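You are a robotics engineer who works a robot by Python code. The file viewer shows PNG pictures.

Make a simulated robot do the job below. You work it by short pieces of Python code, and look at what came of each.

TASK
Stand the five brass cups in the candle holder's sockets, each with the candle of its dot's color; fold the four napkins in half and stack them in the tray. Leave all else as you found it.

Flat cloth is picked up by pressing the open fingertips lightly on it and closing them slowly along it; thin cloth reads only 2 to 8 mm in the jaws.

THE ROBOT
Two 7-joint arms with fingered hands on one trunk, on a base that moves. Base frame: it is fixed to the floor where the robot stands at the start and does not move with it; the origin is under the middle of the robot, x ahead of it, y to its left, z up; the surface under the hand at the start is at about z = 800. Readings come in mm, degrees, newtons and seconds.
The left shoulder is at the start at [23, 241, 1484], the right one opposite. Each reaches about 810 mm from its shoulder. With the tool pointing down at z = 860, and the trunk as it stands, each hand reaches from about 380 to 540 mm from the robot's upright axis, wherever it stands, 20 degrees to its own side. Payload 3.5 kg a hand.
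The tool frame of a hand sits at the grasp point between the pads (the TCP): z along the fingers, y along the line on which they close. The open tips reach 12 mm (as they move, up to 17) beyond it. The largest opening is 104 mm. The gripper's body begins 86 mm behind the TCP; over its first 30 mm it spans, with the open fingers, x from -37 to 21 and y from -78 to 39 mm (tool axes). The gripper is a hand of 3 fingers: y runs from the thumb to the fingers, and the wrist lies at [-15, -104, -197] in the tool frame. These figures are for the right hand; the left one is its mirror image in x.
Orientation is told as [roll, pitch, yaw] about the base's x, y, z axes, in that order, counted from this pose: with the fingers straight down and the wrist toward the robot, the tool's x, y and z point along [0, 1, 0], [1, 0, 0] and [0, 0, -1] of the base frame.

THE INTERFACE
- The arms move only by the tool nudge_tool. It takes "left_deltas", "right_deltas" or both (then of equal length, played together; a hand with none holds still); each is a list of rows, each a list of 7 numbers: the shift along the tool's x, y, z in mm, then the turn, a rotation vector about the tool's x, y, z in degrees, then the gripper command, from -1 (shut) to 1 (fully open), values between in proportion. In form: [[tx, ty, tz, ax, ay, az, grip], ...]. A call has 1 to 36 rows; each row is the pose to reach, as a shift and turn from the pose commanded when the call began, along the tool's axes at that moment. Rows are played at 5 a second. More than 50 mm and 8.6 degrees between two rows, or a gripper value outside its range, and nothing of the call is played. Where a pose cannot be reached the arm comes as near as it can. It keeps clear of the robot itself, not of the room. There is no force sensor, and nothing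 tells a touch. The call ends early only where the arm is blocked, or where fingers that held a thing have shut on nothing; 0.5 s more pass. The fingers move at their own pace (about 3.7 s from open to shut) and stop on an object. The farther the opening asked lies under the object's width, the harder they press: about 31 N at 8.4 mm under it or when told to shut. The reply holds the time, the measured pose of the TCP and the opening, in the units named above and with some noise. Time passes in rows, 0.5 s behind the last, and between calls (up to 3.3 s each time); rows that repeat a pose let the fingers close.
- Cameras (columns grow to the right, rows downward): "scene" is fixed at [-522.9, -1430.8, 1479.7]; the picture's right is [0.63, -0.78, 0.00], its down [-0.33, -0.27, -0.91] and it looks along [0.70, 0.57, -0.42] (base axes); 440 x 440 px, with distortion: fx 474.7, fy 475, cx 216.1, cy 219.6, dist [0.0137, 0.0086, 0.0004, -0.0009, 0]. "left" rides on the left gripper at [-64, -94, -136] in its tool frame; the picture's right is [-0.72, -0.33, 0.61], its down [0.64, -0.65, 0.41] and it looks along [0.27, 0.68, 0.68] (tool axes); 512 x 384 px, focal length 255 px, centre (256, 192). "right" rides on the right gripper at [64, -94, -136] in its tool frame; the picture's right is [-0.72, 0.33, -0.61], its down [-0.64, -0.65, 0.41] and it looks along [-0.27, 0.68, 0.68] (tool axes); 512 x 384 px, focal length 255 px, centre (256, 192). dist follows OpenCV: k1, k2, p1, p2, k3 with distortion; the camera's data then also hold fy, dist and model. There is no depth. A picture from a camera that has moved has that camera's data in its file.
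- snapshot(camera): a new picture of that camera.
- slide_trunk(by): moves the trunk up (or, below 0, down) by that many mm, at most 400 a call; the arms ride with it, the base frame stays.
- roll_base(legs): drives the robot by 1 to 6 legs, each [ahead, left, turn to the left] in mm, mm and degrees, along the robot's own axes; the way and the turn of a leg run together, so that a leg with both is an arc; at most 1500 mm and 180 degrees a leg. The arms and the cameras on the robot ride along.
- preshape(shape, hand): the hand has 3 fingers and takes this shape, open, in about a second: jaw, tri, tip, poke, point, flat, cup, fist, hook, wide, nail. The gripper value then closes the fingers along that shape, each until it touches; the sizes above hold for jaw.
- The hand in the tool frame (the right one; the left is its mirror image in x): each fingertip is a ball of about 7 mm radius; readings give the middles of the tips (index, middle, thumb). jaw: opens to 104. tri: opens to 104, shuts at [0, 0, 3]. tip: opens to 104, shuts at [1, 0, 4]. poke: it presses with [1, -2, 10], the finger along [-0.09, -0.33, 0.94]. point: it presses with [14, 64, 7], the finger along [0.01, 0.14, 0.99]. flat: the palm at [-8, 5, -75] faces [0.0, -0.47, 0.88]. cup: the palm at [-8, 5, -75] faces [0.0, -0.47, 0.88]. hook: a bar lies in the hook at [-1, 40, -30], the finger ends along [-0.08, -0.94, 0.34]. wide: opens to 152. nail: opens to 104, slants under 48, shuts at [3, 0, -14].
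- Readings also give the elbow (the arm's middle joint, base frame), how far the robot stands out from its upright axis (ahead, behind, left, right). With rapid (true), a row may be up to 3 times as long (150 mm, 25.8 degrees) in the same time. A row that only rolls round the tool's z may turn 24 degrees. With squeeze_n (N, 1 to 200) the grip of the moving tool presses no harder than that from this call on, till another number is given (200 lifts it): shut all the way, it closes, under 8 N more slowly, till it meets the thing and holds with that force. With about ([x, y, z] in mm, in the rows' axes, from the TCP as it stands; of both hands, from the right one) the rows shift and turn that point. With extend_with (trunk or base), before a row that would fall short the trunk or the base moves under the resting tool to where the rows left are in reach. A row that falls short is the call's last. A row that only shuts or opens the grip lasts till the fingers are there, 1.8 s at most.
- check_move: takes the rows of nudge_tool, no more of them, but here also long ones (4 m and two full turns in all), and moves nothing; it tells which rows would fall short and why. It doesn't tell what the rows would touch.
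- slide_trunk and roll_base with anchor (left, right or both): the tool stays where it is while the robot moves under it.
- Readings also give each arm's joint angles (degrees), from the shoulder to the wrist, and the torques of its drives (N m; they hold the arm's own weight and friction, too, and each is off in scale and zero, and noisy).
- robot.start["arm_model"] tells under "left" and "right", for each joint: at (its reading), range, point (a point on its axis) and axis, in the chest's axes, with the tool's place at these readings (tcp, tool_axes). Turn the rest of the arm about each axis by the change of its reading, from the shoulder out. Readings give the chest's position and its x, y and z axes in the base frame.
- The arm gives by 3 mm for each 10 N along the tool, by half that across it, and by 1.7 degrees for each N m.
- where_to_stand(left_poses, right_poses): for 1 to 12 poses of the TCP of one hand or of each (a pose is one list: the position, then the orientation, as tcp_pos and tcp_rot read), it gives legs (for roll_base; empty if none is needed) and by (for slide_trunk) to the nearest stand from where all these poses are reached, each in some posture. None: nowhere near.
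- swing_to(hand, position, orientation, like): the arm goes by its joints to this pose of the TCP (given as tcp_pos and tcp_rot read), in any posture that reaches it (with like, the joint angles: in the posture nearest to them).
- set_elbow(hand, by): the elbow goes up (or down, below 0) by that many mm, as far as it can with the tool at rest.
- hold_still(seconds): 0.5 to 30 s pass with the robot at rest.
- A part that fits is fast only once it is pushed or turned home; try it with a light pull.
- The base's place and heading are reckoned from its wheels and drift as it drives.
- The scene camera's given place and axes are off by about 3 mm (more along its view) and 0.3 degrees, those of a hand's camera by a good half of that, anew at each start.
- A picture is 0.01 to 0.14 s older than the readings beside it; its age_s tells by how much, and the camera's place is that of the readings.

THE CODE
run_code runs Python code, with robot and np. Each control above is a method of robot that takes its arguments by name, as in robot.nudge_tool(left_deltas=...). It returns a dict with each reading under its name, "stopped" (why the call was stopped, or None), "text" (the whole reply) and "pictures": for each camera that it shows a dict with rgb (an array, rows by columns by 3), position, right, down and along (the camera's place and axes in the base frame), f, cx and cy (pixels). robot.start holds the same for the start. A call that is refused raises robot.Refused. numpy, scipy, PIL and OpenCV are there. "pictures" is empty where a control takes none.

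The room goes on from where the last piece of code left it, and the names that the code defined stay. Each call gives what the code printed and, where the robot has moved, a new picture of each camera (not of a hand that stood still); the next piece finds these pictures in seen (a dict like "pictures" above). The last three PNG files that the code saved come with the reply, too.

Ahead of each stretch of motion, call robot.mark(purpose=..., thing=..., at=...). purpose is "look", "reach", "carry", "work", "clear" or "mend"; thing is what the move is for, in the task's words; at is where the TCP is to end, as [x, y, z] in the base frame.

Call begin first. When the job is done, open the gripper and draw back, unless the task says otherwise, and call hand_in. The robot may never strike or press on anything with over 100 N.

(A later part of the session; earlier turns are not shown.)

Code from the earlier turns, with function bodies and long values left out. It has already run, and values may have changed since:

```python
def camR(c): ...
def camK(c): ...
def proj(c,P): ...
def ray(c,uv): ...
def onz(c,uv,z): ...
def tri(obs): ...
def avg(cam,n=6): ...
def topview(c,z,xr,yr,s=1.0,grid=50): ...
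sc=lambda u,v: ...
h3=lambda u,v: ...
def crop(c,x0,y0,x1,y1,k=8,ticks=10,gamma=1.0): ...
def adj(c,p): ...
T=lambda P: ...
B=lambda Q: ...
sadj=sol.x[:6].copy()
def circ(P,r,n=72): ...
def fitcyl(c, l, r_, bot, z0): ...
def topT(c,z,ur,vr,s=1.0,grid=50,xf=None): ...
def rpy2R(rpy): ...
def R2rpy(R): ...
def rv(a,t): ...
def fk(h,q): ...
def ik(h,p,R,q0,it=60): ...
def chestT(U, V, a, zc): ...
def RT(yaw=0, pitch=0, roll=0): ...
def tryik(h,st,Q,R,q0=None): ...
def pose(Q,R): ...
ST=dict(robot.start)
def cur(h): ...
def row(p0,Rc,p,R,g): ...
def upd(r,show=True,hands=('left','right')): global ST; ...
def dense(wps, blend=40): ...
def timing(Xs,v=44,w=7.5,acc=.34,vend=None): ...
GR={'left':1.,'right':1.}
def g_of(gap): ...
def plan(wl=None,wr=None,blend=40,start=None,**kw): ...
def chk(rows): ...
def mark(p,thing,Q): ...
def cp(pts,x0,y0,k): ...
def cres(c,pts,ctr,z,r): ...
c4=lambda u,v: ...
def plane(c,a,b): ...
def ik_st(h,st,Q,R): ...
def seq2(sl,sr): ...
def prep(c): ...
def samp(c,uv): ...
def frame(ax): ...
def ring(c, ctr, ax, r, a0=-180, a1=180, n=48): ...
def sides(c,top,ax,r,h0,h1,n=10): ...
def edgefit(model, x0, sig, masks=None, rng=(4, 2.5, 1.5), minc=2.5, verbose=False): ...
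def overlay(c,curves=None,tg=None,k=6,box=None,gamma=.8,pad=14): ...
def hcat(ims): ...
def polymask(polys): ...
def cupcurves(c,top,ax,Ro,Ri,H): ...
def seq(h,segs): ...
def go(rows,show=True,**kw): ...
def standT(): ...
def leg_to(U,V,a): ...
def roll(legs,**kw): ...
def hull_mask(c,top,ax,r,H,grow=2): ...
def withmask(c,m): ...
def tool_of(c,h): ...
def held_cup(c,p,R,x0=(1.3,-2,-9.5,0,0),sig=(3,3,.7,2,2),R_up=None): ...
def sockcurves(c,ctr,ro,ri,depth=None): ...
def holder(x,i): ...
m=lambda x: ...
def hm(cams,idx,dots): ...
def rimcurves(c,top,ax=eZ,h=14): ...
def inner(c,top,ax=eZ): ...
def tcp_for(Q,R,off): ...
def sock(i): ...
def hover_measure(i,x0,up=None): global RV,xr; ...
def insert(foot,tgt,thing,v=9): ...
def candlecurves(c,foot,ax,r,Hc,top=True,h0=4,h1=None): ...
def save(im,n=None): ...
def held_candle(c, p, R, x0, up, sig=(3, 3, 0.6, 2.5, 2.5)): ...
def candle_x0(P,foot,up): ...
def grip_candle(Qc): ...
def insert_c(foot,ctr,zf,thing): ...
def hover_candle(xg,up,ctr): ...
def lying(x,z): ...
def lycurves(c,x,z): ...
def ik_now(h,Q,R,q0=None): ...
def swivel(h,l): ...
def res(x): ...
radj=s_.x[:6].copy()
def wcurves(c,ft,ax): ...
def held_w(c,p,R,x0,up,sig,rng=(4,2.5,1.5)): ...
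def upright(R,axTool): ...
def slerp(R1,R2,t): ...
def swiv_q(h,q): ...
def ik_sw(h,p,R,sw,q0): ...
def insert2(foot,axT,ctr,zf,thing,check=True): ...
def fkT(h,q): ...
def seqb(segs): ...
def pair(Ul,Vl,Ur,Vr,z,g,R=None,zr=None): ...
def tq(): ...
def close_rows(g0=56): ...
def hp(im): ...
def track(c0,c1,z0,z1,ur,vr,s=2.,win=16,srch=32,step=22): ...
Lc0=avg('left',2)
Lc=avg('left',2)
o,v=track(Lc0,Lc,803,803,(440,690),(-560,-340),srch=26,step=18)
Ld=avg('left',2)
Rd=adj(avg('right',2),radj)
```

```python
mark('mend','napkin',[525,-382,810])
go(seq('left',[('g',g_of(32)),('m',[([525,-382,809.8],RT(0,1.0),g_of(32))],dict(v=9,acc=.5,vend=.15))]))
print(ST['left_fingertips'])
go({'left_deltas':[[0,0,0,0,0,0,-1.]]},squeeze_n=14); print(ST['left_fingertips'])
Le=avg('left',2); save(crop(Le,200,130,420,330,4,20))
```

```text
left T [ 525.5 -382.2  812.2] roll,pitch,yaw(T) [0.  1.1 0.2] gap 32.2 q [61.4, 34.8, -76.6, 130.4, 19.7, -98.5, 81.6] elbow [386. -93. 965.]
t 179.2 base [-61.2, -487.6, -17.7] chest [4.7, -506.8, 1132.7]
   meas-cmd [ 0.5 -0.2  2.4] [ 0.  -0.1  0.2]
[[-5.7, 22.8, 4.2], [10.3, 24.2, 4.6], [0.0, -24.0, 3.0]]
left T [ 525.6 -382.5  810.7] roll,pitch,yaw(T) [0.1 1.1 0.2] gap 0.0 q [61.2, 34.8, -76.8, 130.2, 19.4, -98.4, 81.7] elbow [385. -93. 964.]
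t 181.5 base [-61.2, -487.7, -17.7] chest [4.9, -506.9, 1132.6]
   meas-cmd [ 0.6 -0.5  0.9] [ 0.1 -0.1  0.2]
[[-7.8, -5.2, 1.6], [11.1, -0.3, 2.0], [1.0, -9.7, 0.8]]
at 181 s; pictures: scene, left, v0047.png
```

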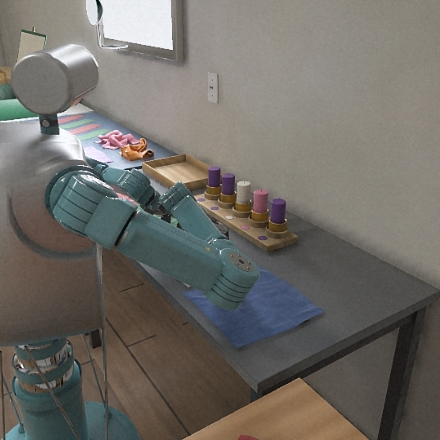

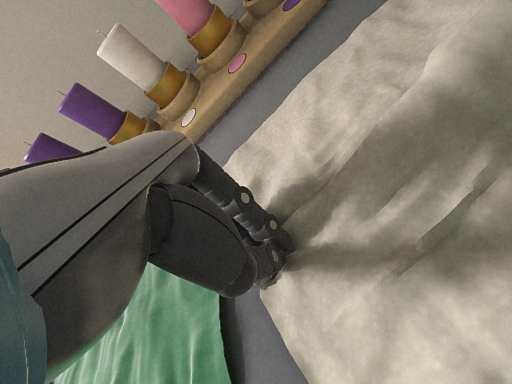

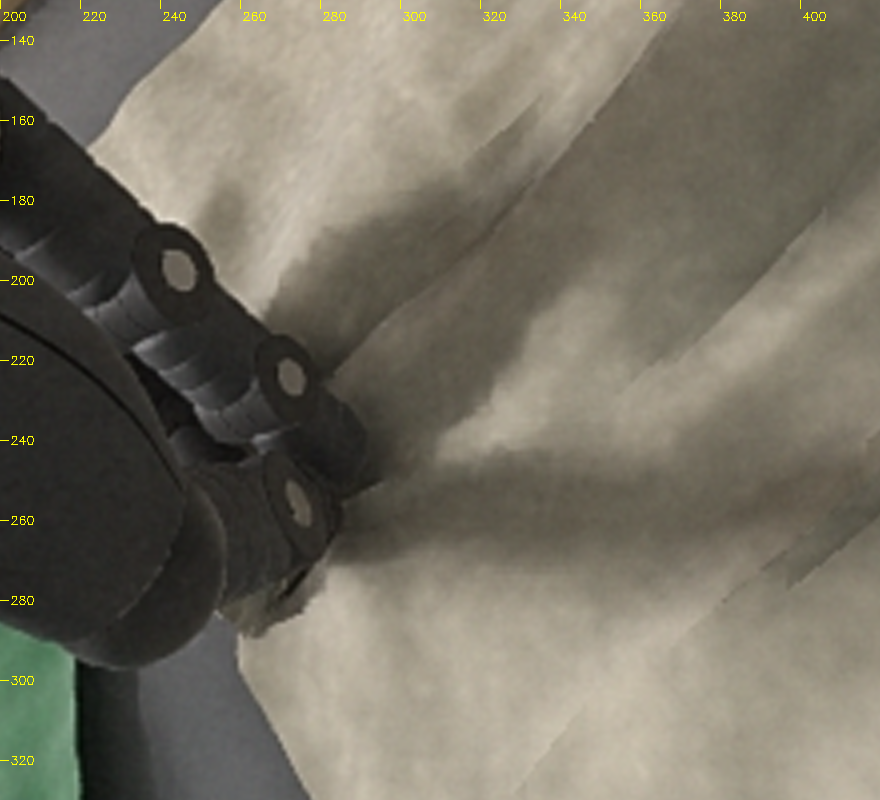

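```python
go(seq('left',[('m',[([525,-382,828],RT(0,1.0),-1)],dict(v=12,acc=.4))])); print(ST['left_fingertips'])
Lf=avg('left',2); Rf=adj(avg('right',2),radj)
save(hcat([crop(Lf,200,130,420,330,4,20),topT(Lf,803,(400,700),(-620,-320),2.7)]))
save(hcat([crop(Rf,190,190,300,300,8,20,.7),crop(Lf,230,200,340,310,8,20,.7)]))
```

```text
STOPPED: stopped in row 4 (left hand): the held thing left the tool; the commanded pose is now the measured one 
 t: 182.7
left_tcp_pos: [384.8, -522.9, 827.7]
left_tcp_rot: [0.1, -1.1, -17.4]
left_finger_gap: 0.0
left_shape: jaw
left_fingertips: [[-5.1, -1.6, 2.3], [11.0, -0.5, 2.7], [1.6, -8.0, 1.7]]
left_joint angles: [63.4, 34.7, -75.9, 131.8, 22.2, -100.6, 82.0]
left_joint torques: [9.0, 0.67, 3.72, 3.36, -0.7, 0.07, 0.01]
left_elbow: [345.0, -208.0, 973.0]
right_tcp_pos: [329.2, -721.5, 844.6]
right_tcp_rot: [0.0, 0.0, -17.7]
right_finger_gap: 3.0
right_shape: jaw
right_fingertips: [[2.2, 8.3, 2.8], [-10.6, 5.8, 1.6], [-1.9, 2.3, -0.7]]
right_joint angles: [64.6, 35.0, -72.0, 131.5, 26.6, -101.1, 79.1]
right_joint torques: [9.3, 1.35, 4.85, 2.73, -0.58, 0.25, 0.01]
right_elbow: [110.0, -951.0, 980.0]
left joints allow a turn about the tool's z of: [250.0, -20.0]
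trunk travel left (down, up): [-227.0, 527.0]
robot x, y, heading: [-61.2, -487.6, -17.7]
stands out: [490.0, 240.0, 460.0, 460.0]
chest position: [4.7, -506.7, 1133.2]
chest axes: [[0.9341, -0.3003, -0.1931], [0.3061, 0.952, 0.0], [0.1838, -0.0591, 0.9812]]
stopped in row 4 (left hand): the held thing left the tool; the commanded pose is now the measured one
left T [ 524.9 -382.1  827.7] roll,pitch,yaw(T) [0.1 1.1 0.2] gap 0.0 q [63.4, 34.7, -75.9, 131.8, 22.2, -100.6, 82.0] elbow [392. -94. 973.]
t 182.7 base [-61.2, -487.6, -17.7] chest [4.7, -506.7, 1133.2]
   meas-cmd [-0.1 -0.1 -0.3] [ 0.1 -0.1  0.2]
[[-5.1, -1.6, 2.3], [11.0, -0.5, 2.7], [1.6, -8.0, 1.7]]
at 183 s; pictures: scene, left, v0048.png, v0049.png
```

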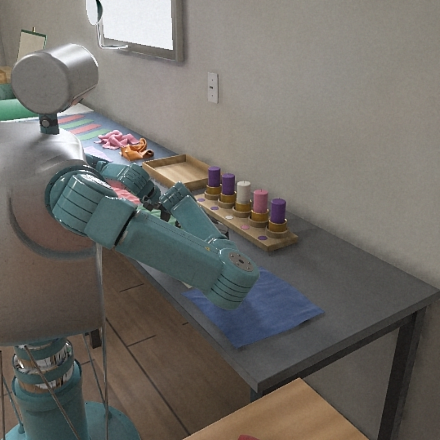

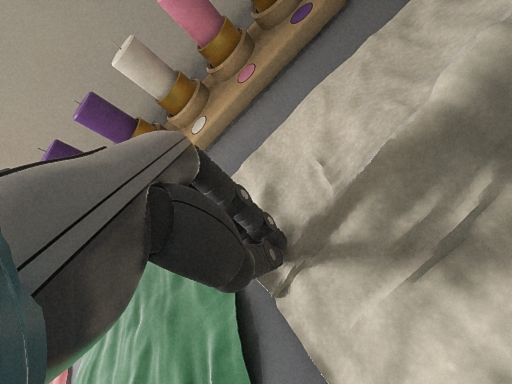

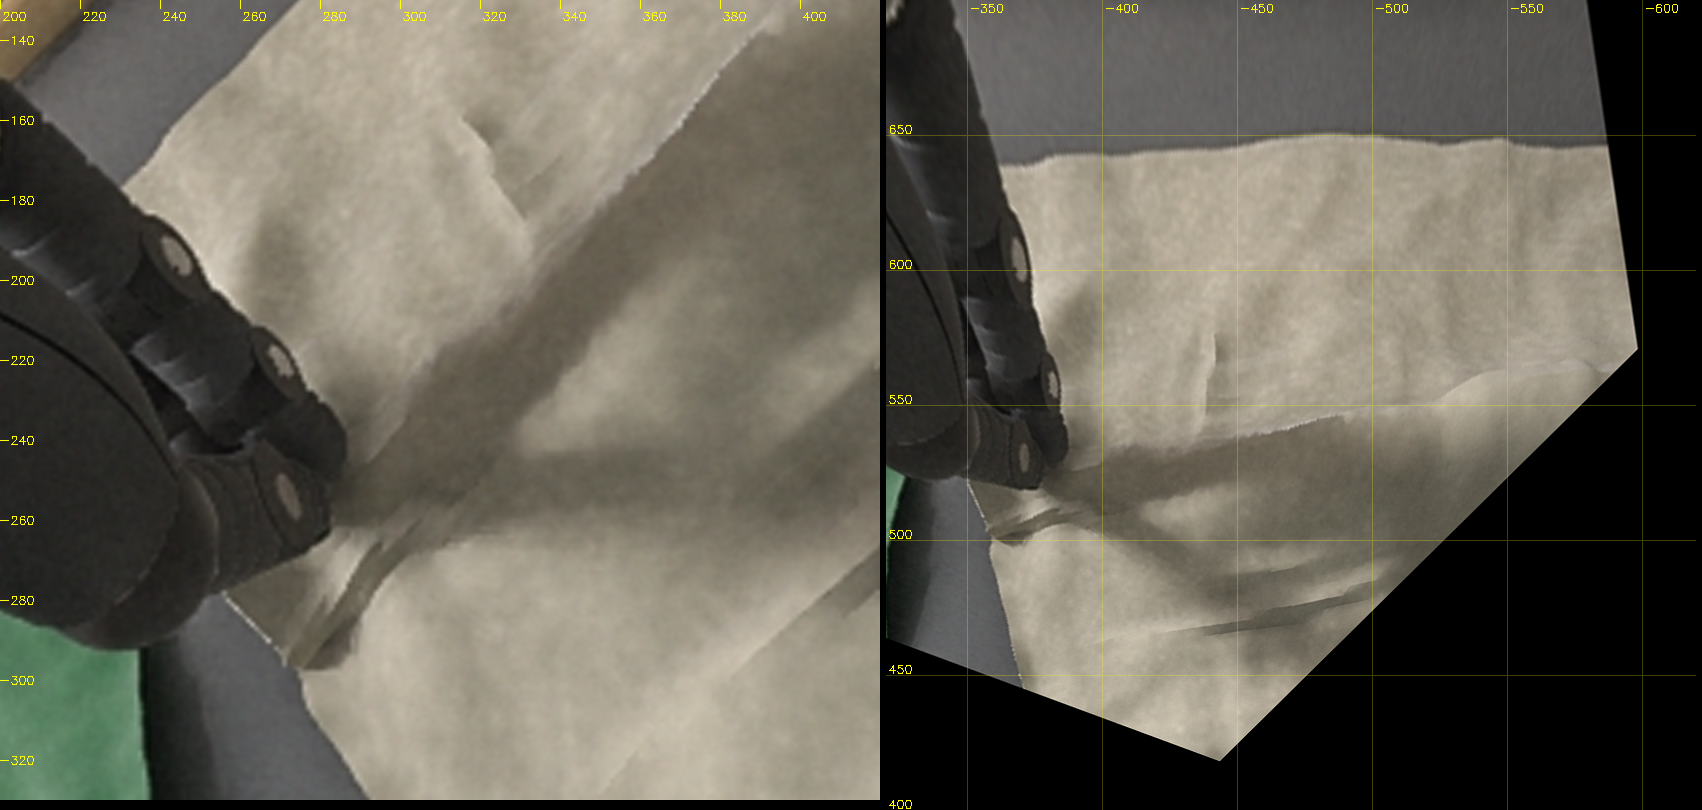

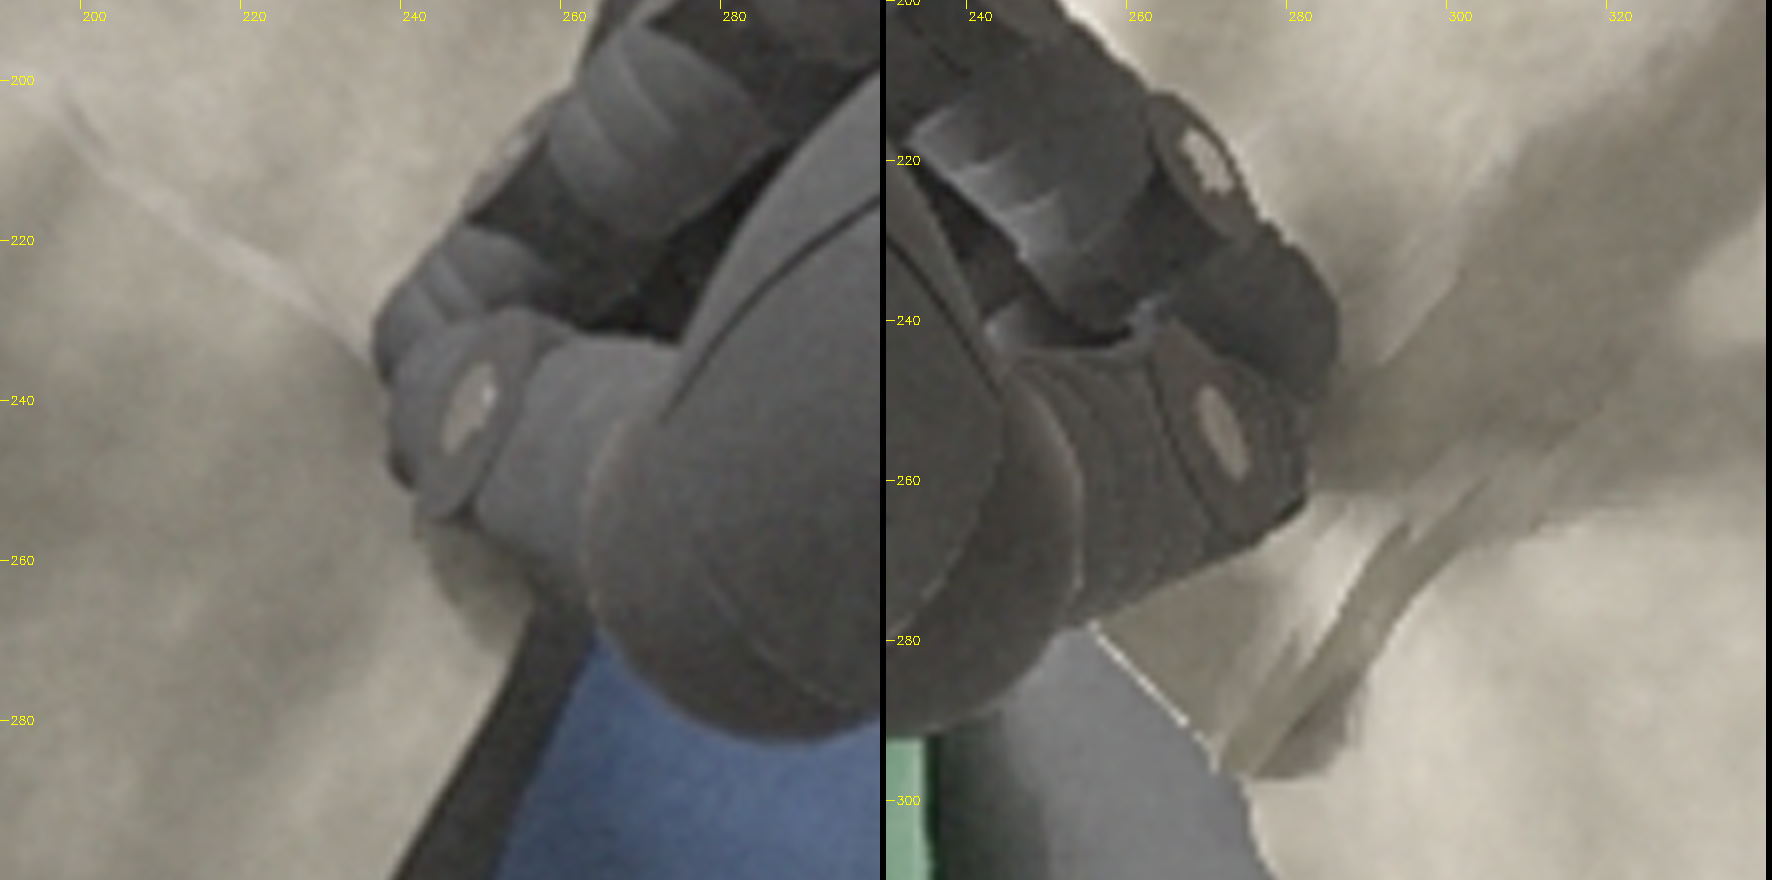

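```python
GR['left']=-1.
go(seq('left',[('m',[([526,-382,846],RT(0,1.0),-1)],dict(v=12,acc=.4))])); print(ST['left_fingertips'])
Lg=avg('left',2)
save(hcat([crop(Lg,200,130,420,330,4,20),topT(Lg,803,(400,700),(-620,-320),2.7)]))
```

```text
left T [ 526.3 -381.4  845.6] roll,pitch,yaw(T) [0.1 1.1 0.2] gap 0.0 q [64.9, 34.3, -73.8, 133.0, 24.9, -102.9, 81.4] elbow [397. -95. 979.]
t 184.0 base [-61.2, -487.7, -17.7] chest [4.8, -506.7, 1133.2]
   meas-cmd [ 0.3  0.6 -0.4] [ 0.1 -0.1  0.2]
[[-7.2, 5.0, 4.3], [11.3, 3.6, 4.5], [1.4, -8.7, 2.6]]
at 184 s; pictures: scene, left, v0050.png
```

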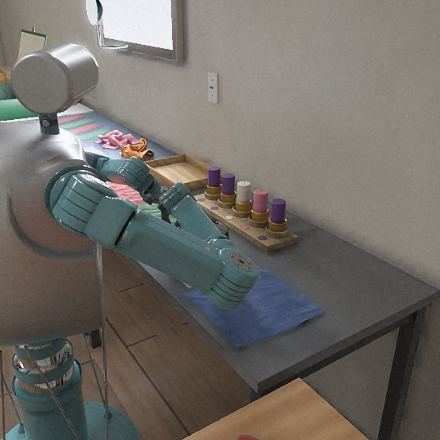

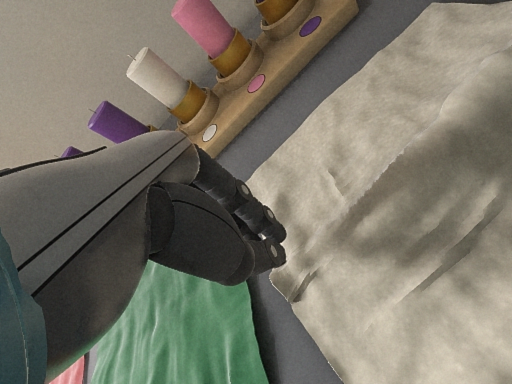

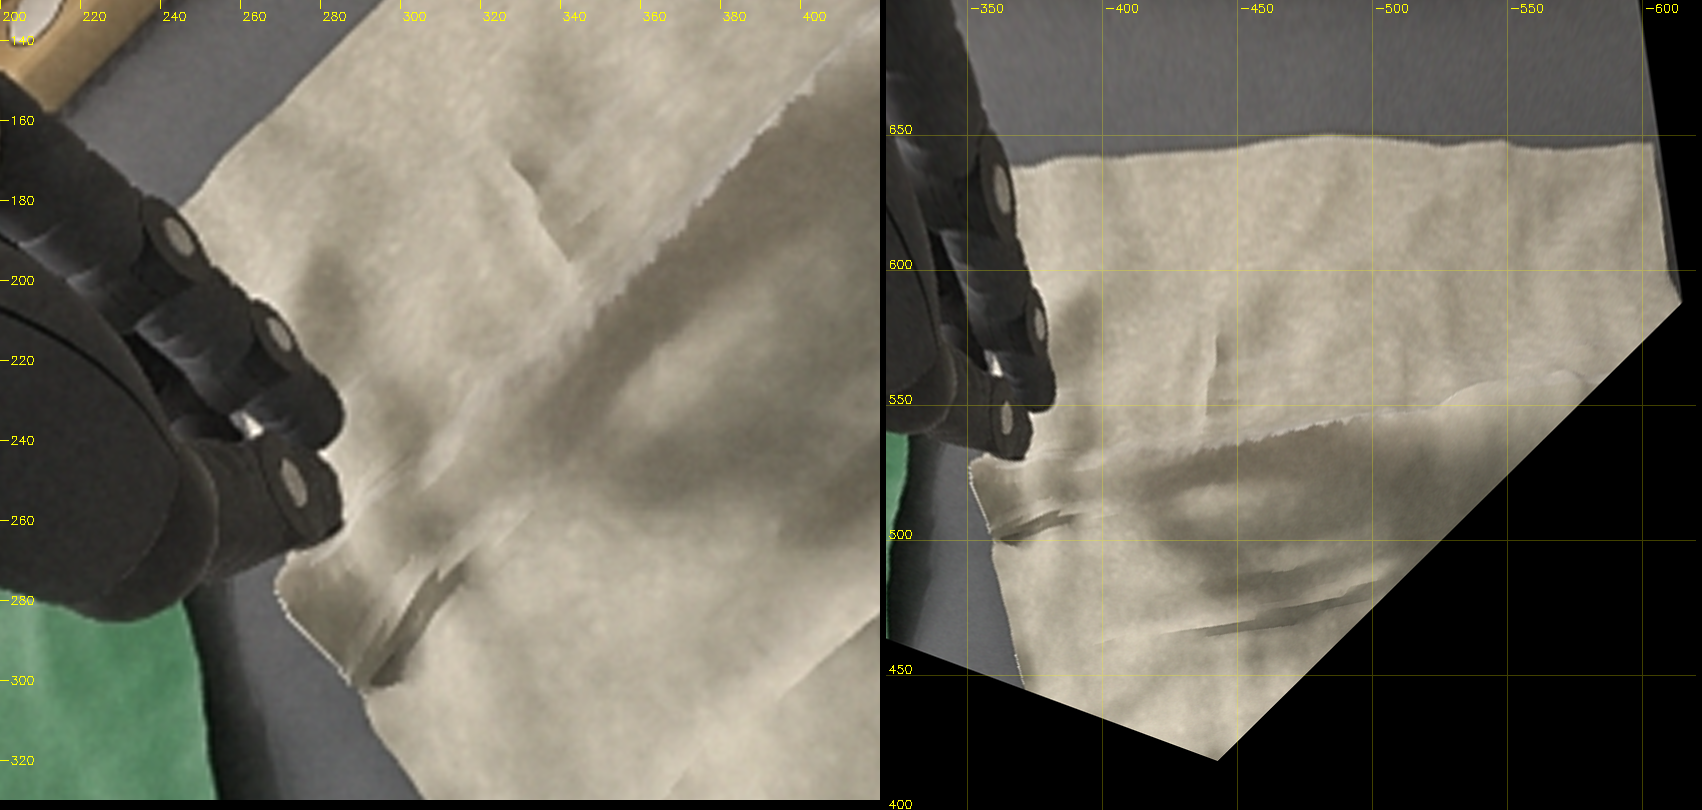

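```python
mark('mend','napkin',[524,-385,809])
go(seq('left',[('g',g_of(42)),('m',[([524,-385,808.8],RT(0,1.2),g_of(42))],dict(v=10,acc=.5,vend=.15))]),squeeze_n=20)
print(ST['left_fingertips'])
mark('work','napkin',[524,-385,809])
for g in (33,25,17):
    go({'left_deltas':[[0,0,0,0,0,0,g_of(g)]]},show=False); print(g,ST['left_finger_gap'],ST['left_fingertips'],T(cur('left')[0]).round(1))
    Lh=avg('left',1); globals()['Lh%d'%g]=Lh
save(hcat([crop(globals()['Lh%d'%g],220,180,340,320,5,20) for g in (33,25,17)]))
```

```text
left T [ 524.3 -384.9  811.9] roll,pitch,yaw(T) [0.1 0.9 0.2] gap 41.7 q [61.3, 34.2, -76.7, 130.0, 19.6, -98.8, 81.7] elbow [387. -95. 964.]
t 187.1 base [-61.2, -487.6, -17.7] chest [4.4, -506.6, 1133.3]
   meas-cmd [0.3 0.1 3.1] [0.1 0.3 0.2]
[[-6.0, 27.7, 3.6], [11.1, 28.0, 4.1], [0.6, -28.8, 3.7]]
33 22.5 [[-4.6, 10.3, 0.9], [10.4, 17.0, 1.7], [-2.0, -5.5, -1.9]] [ 524.7 -385.   809.6]
25 25.4 [[-6.3, 20.5, 3.8], [12.1, 19.9, 3.5], [-0.5, -19.2, 2.6]] [ 525.8 -385.2  812. ]
17 14.4 [[-5.2, 8.9, 2.6], [11.4, 9.1, 0.9], [-2.0, -5.3, -0.5]] [ 524.2 -385.   809.6]
at 190 s; pictures: scene, left, v0051.png
```

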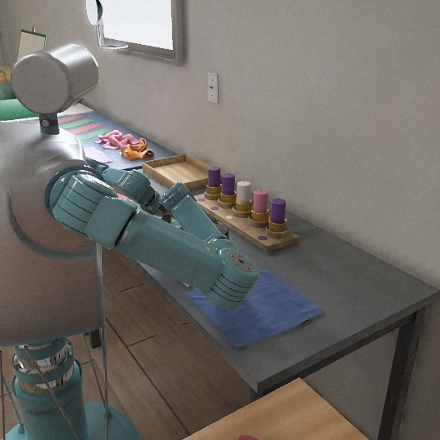

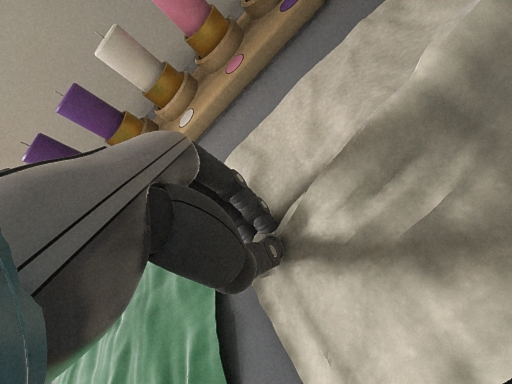

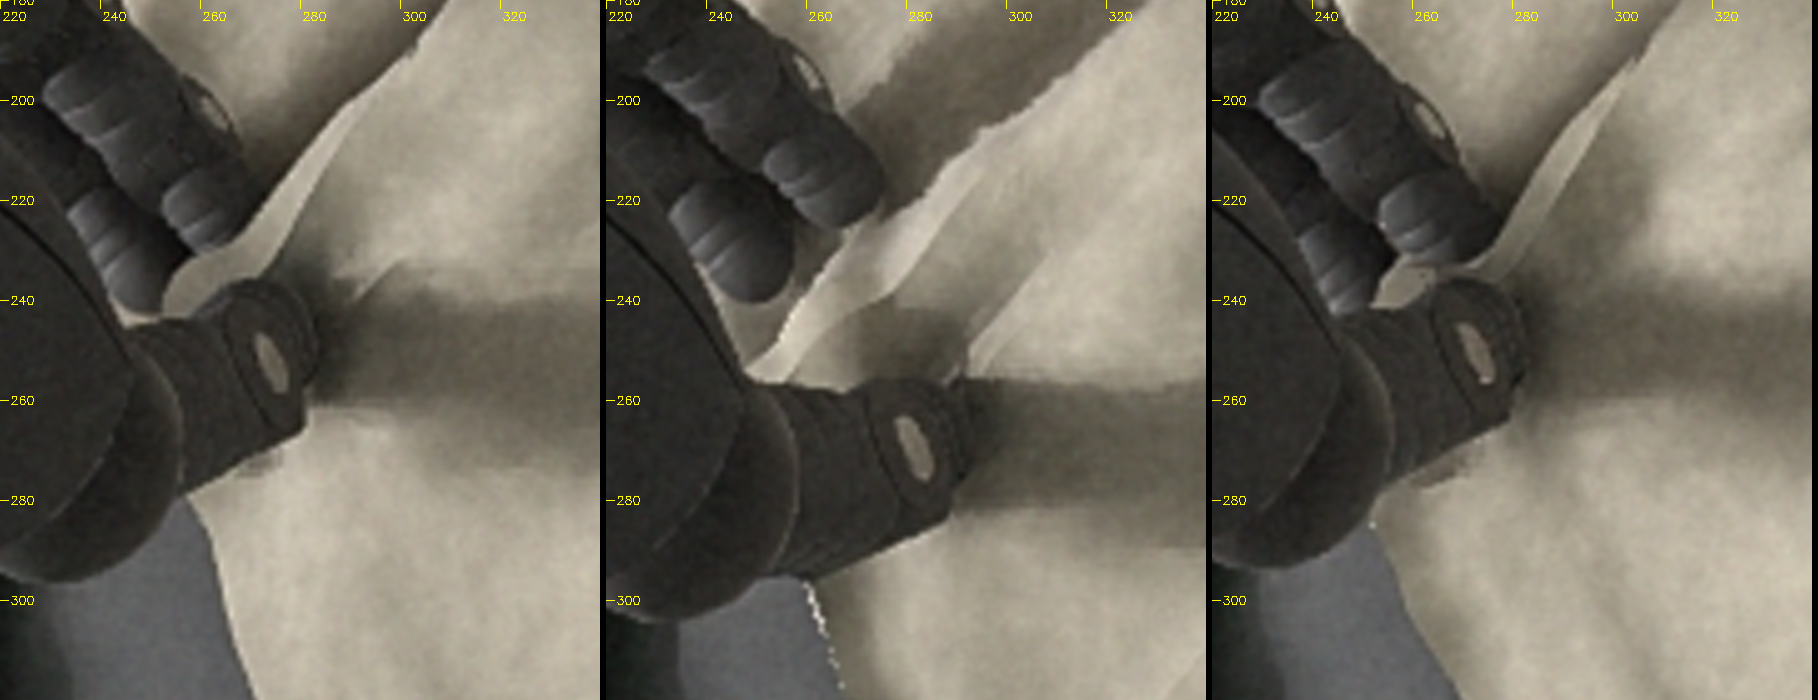

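```python
mark('carry','napkin',[526,-383,845])
go(seq('left',[('m',[([526,-383,845],RT(0,1.2),GR['left'])],dict(v=12,acc=.4))])); print(ST['left_fingertips'])
Li=avg('left',2); Ri=avg('right',2)
save(hcat([crop(Li,150,60,512,384,2.5,50),crop(Ri,0,60,362,384,2.5,50)]))
```

```text
left T [ 526.8 -382.8  845.1] roll,pitch,yaw(T) [0.1 1.1 0.2] gap 15.6 q [64.8, 34.0, -73.8, 132.7, 24.7, -102.8, 81.3] elbow [398. -96. 979.]
t 192.0 base [-61.2, -487.6, -17.7] chest [4.8, -506.7, 1133.4]
   meas-cmd [0.8 0.2 0.1] [0.1 0.1 0.2]
[[-5.2, 14.5, 5.0], [11.4, 15.0, 4.7], [-0.8, -15.9, 3.3]]
at 192 s; pictures: scene, left, v0052.png
```

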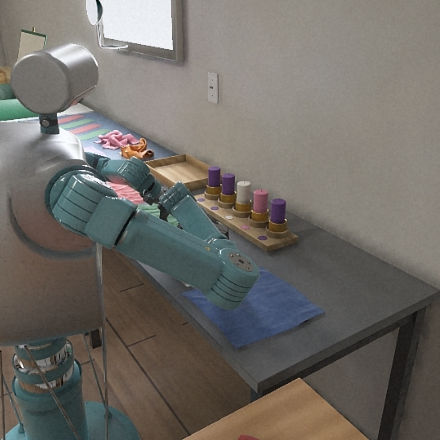

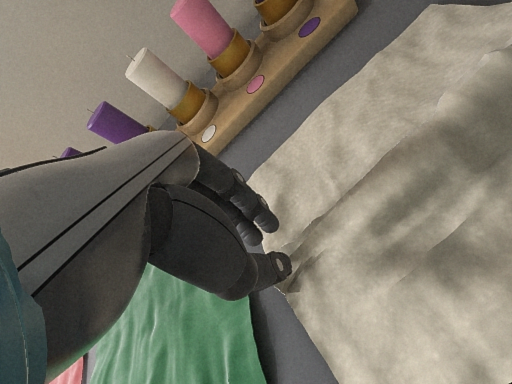

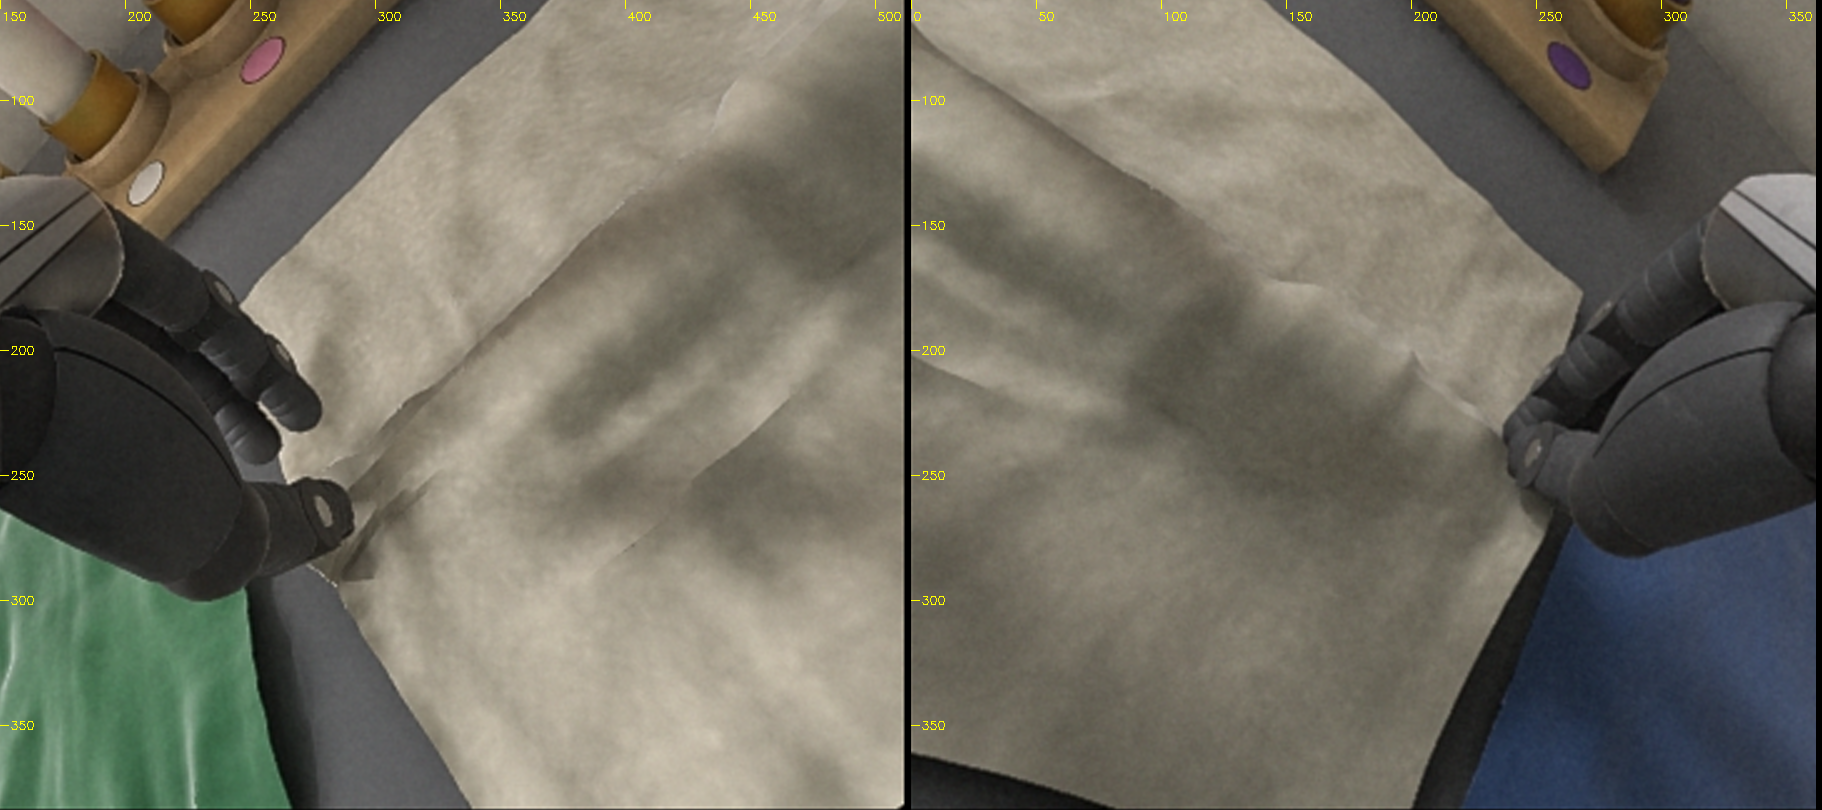

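```python
Li=avg('left',4); Ri=adj(avg('right',3),radj)
save(hcat([crop(Li,250,200,360,330,6.5,20,1.0),topT(Li,803,(420,660),(-560,-330),3.6)]))
save(topT(Ri,803,(400,680),(-650,-350),3))
Si=adj(avg('scene',4),sadj); save(crop(Si,130,200,260,310,8,20))
```

```text
at 192 s; pictures: v0053.png, v0054.png, v0055.png
```

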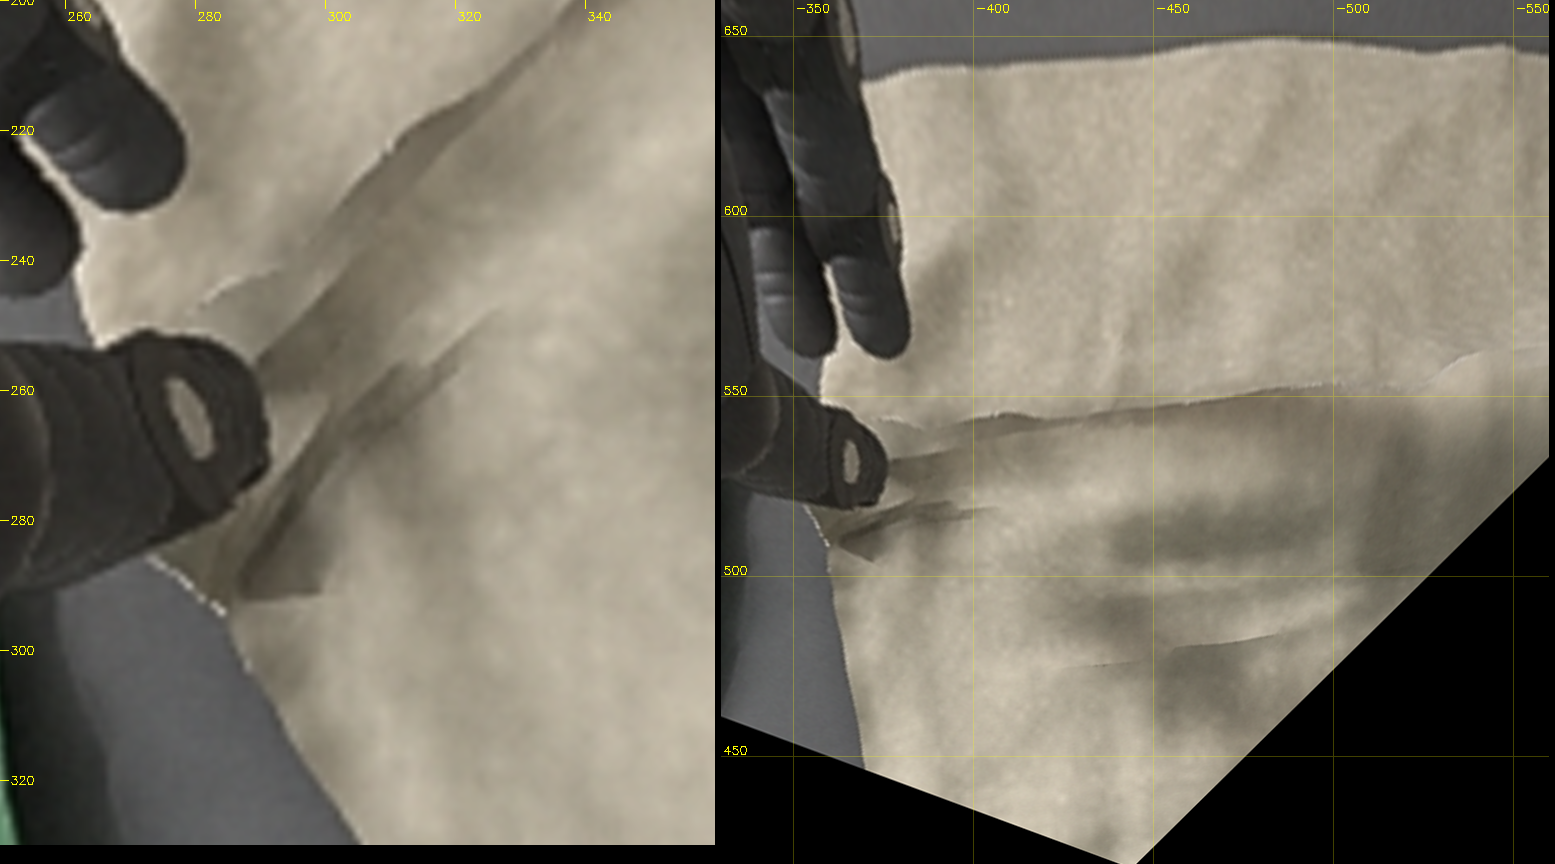

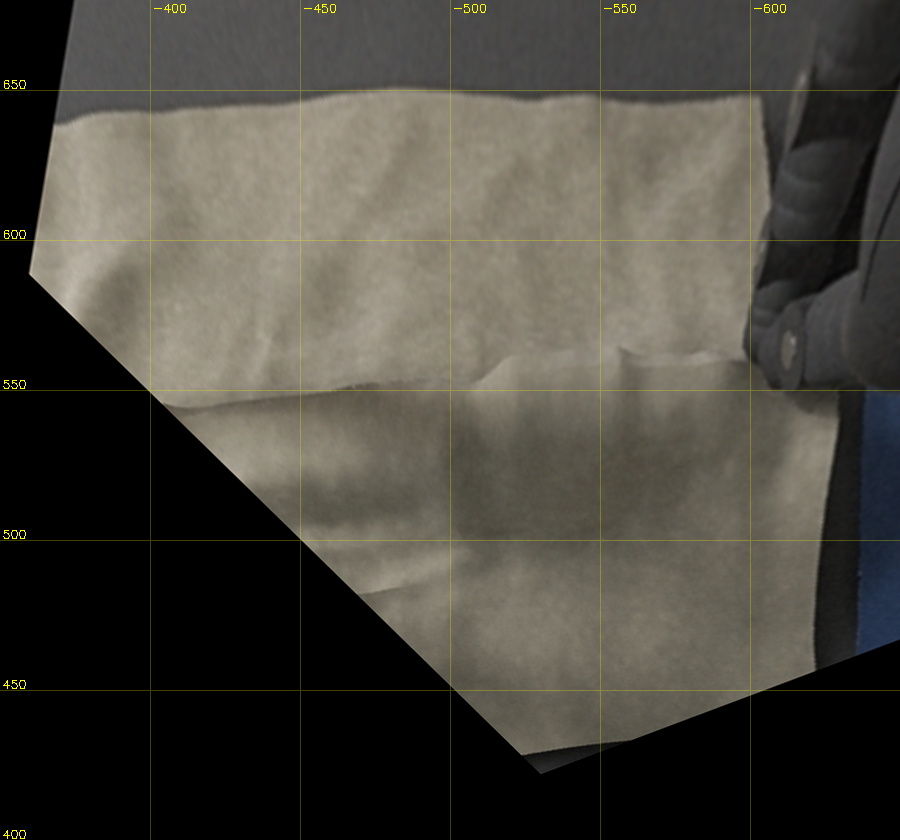

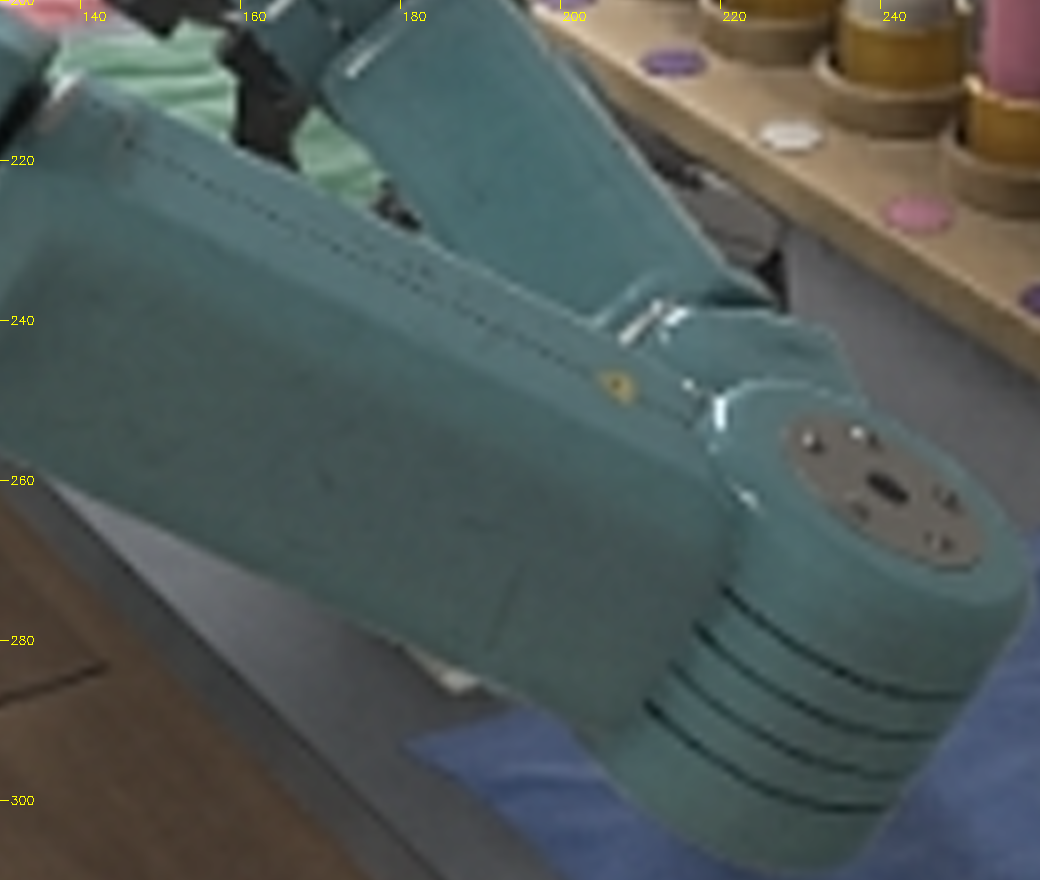

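```python
mark('mend','napkin',[529,-385,809])
go(seq('left',[('m',[([529,-385,830],RT(0,1.2),g_of(42))],dict(v=4,acc=.8)),('m',[([529,-385,808.8],RT(0,1.2),g_of(42))],dict(v=10,acc=.5,vend=.15))]),squeeze_n=7)
print(ST['left_fingertips'])
mark('work','napkin',[529,-385,809])
go({'left_deltas':[[0,0,0,0,0,0,-1.]]},squeeze_n=7); print(ST['left_fingertips'])
Lj=avg('left',1)
r=upd(robot.snapshot(camera='left'),show=False); print(ST['t'],ST['left_finger_gap'],ST['left_fingertips'])
save(hcat([crop(c,220,180,340,320,5,20) for c in (Lj,r['pictures']['left'])]))
```

```text
left T [ 529.3 -385.2  811.9] roll,pitch,yaw(T) [-0.   1.   0.2] gap 42.9 q [61.4, 34.1, -76.5, 129.1, 19.8, -98.0, 81.2] elbow [387. -95. 965.]
t 194.7 base [-61.2, -487.6, -17.7] chest [4.2, -506.6, 1133.6]
   meas-cmd [ 0.3 -0.2  3.1] [-0.   0.2  0.2]
[[-6.3, 28.0, 4.4], [10.2, 28.0, 4.7], [0.4, -28.9, 2.8]]
left T [ 528.9 -385.2  810.8] roll,pitch,yaw(T) [-0.   1.1 -0. ] gap 6.2 q [61.3, 34.2, -76.6, 129.2, 19.5, -97.9, 81.2] elbow [387. -95. 965.]
t 197.6 base [-61.2, -487.7, -17.7] chest [4.4, -506.7, 1133.4]
   meas-cmd [-0.1 -0.2  2. ] [ 0.   0.1 -0. ]
[[-5.8, 1.2, 2.5], [10.7, -0.6, 2.9], [0.5, -15.5, 2.6]]
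197.6 6.2 [[-5.8, 1.2, 2.5], [10.7, -0.6, 2.9], [0.5, -15.5, 2.6]]
at 198 s; pictures: scene, left, v0056.png
```

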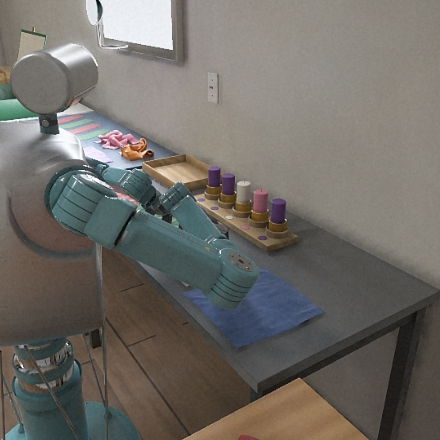

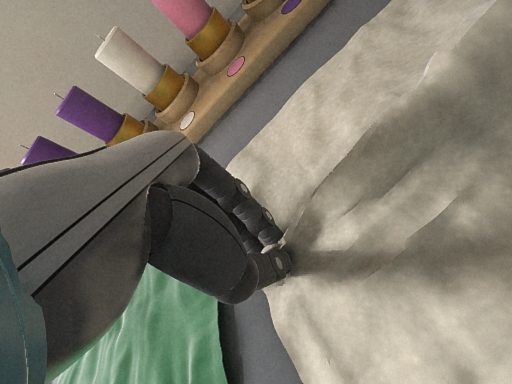

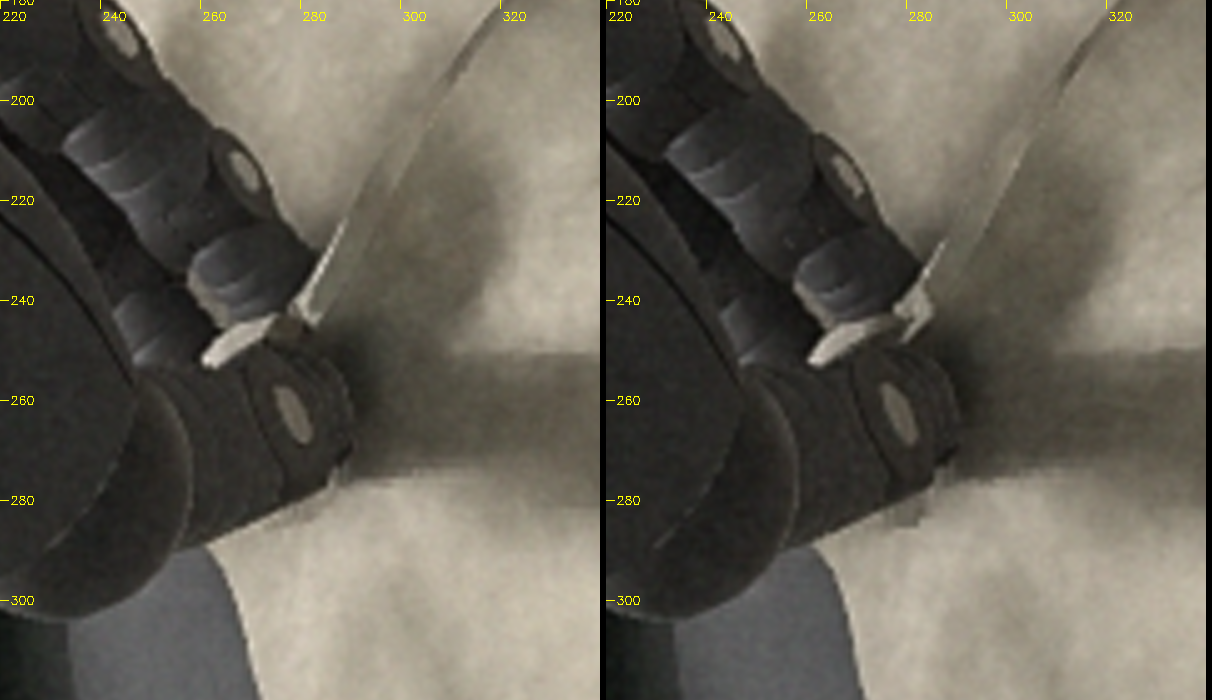

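```python
mark('carry','napkin',[535,-383,845])
r=go(seq('left',[('m',[([535,-383,845],RT(0,1.2),-1)],dict(v=10,acc=.4))])); print(ST['left_fingertips'])
if not r['stopped'] and ST['left_finger_gap']>1.5:
    rows=seqb([('m',[pair(545,-383,545,-588,900,-1,RT(0,2)),pair(590,-383,590,-588,965,-1,RT(0,5))],dict(v=20,acc=.25))])
    r=chk(rows)
    if 'every row' in r['text']:
        mark('work','napkin',[590,-588,965]); go(rows); print(ST['left_fingertips'],ST['right_fingertips'])
```

```text
left T [ 535.1 -383.2  845.3] roll,pitch,yaw(T) [0.  1.2 0.1] gap 0.4 q [65.5, 34.0, -73.4, 131.2, 25.3, -101.6, 80.5] elbow [400. -97. 981.]
t 199.6 base [-61.2, -487.6, -17.7] chest [5.0, -506.8, 1132.7]
   meas-cmd [ 0.1 -0.2  0.3] [-0.  -0.   0.1]
[[-5.1, -1.1, 3.0], [11.3, -3.0, 2.4], [-0.4, -13.6, 2.2]]
at 200 s; pictures: scene, left
```

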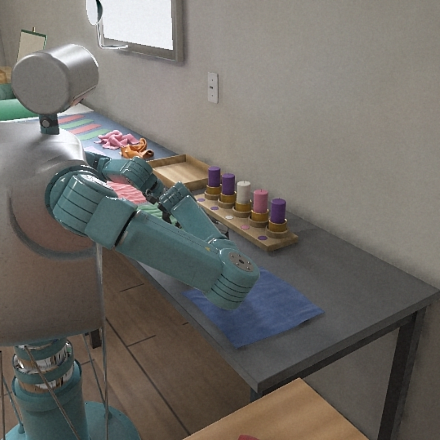

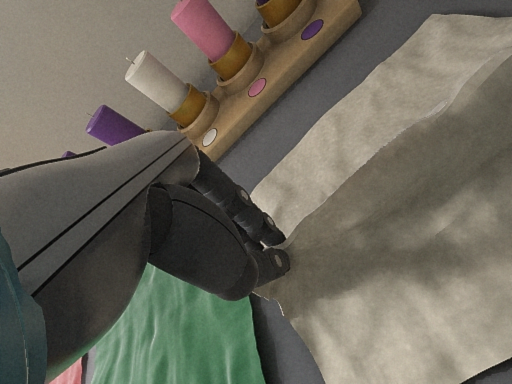

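```python
rows=seqb([('m',[pair(545,-384,540,-588,900,-1,RT(0,2)),pair(580,-384,575,-588,965,-1,RT(0,5))],dict(v=20,acc=.25))])
r=chk(rows)
if 'every row' in r['text']:
    mark('work','napkin',[575,-588,965]); go(rows); print(ST['left_fingertips'],ST['right_fingertips'])
    Lk=avg('left',1); Rk=adj(avg('right',1),radj); Sk=adj(avg('scene',3),sadj)
    save(hcat([crop(Lk,150,0,512,384,2.4,50),crop(Rk,0,0,362,384,2.4,50)])); save(crop(Sk,130,170,290,300,7,20))
```

```text
{'left_deltas': 11, 'right_deltas': 11}
every row is in reach
left fingertips at the last pose, as now bent (base frame): [[435.0, -546.0, 962.0], [438.0, -530.0, 962.0], [424.0, -537.0, 962.0]]
right fingertips at the last pose, as now bent (base frame): [[378.0, -735.0, 962.0], [373.0, -747.0, 963.0], [371.0, -737.0, 966.0]]
left T [ 580.3 -384.3  965.2] roll,pitch,yaw(T) [ 0.2  5.  -0. ] gap 0.4 q [85.8, 32.2, -68.5, 127.3, 43.5, -105.2, 79.2] elbow [ 442. -104. 1067.]
right T [ 574.6 -588.   964.7] roll,pitch,yaw(T) [-0.1  4.7 -0. ] gap 3.0 q [84.6, 33.3, -67.2, 128.8, 43.7, -105.6, 78.4] elbow [ 435. -867. 1063.]
t 202.3 base [-61.2, -487.7, -17.7] chest [5.0, -506.9, 1132.3]
   meas-cmd [ 0.3 -0.3  0.2] [ 0.2 -0.   0. ]
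   meas-cmd [-0.4  0.  -0.3] [-0.1  0.3 -0. ]
[[-5.1, -1.1, 3.0], [11.3, -3.0, 2.4], [-0.4, -13.6, 2.2]] [[2.2, 8.3, 2.8], [-10.6, 5.8, 1.6], [-1.9, 2.3, -0.7]]
at 203 s; pictures: scene, right, left, v0057.png, v0058.png
```

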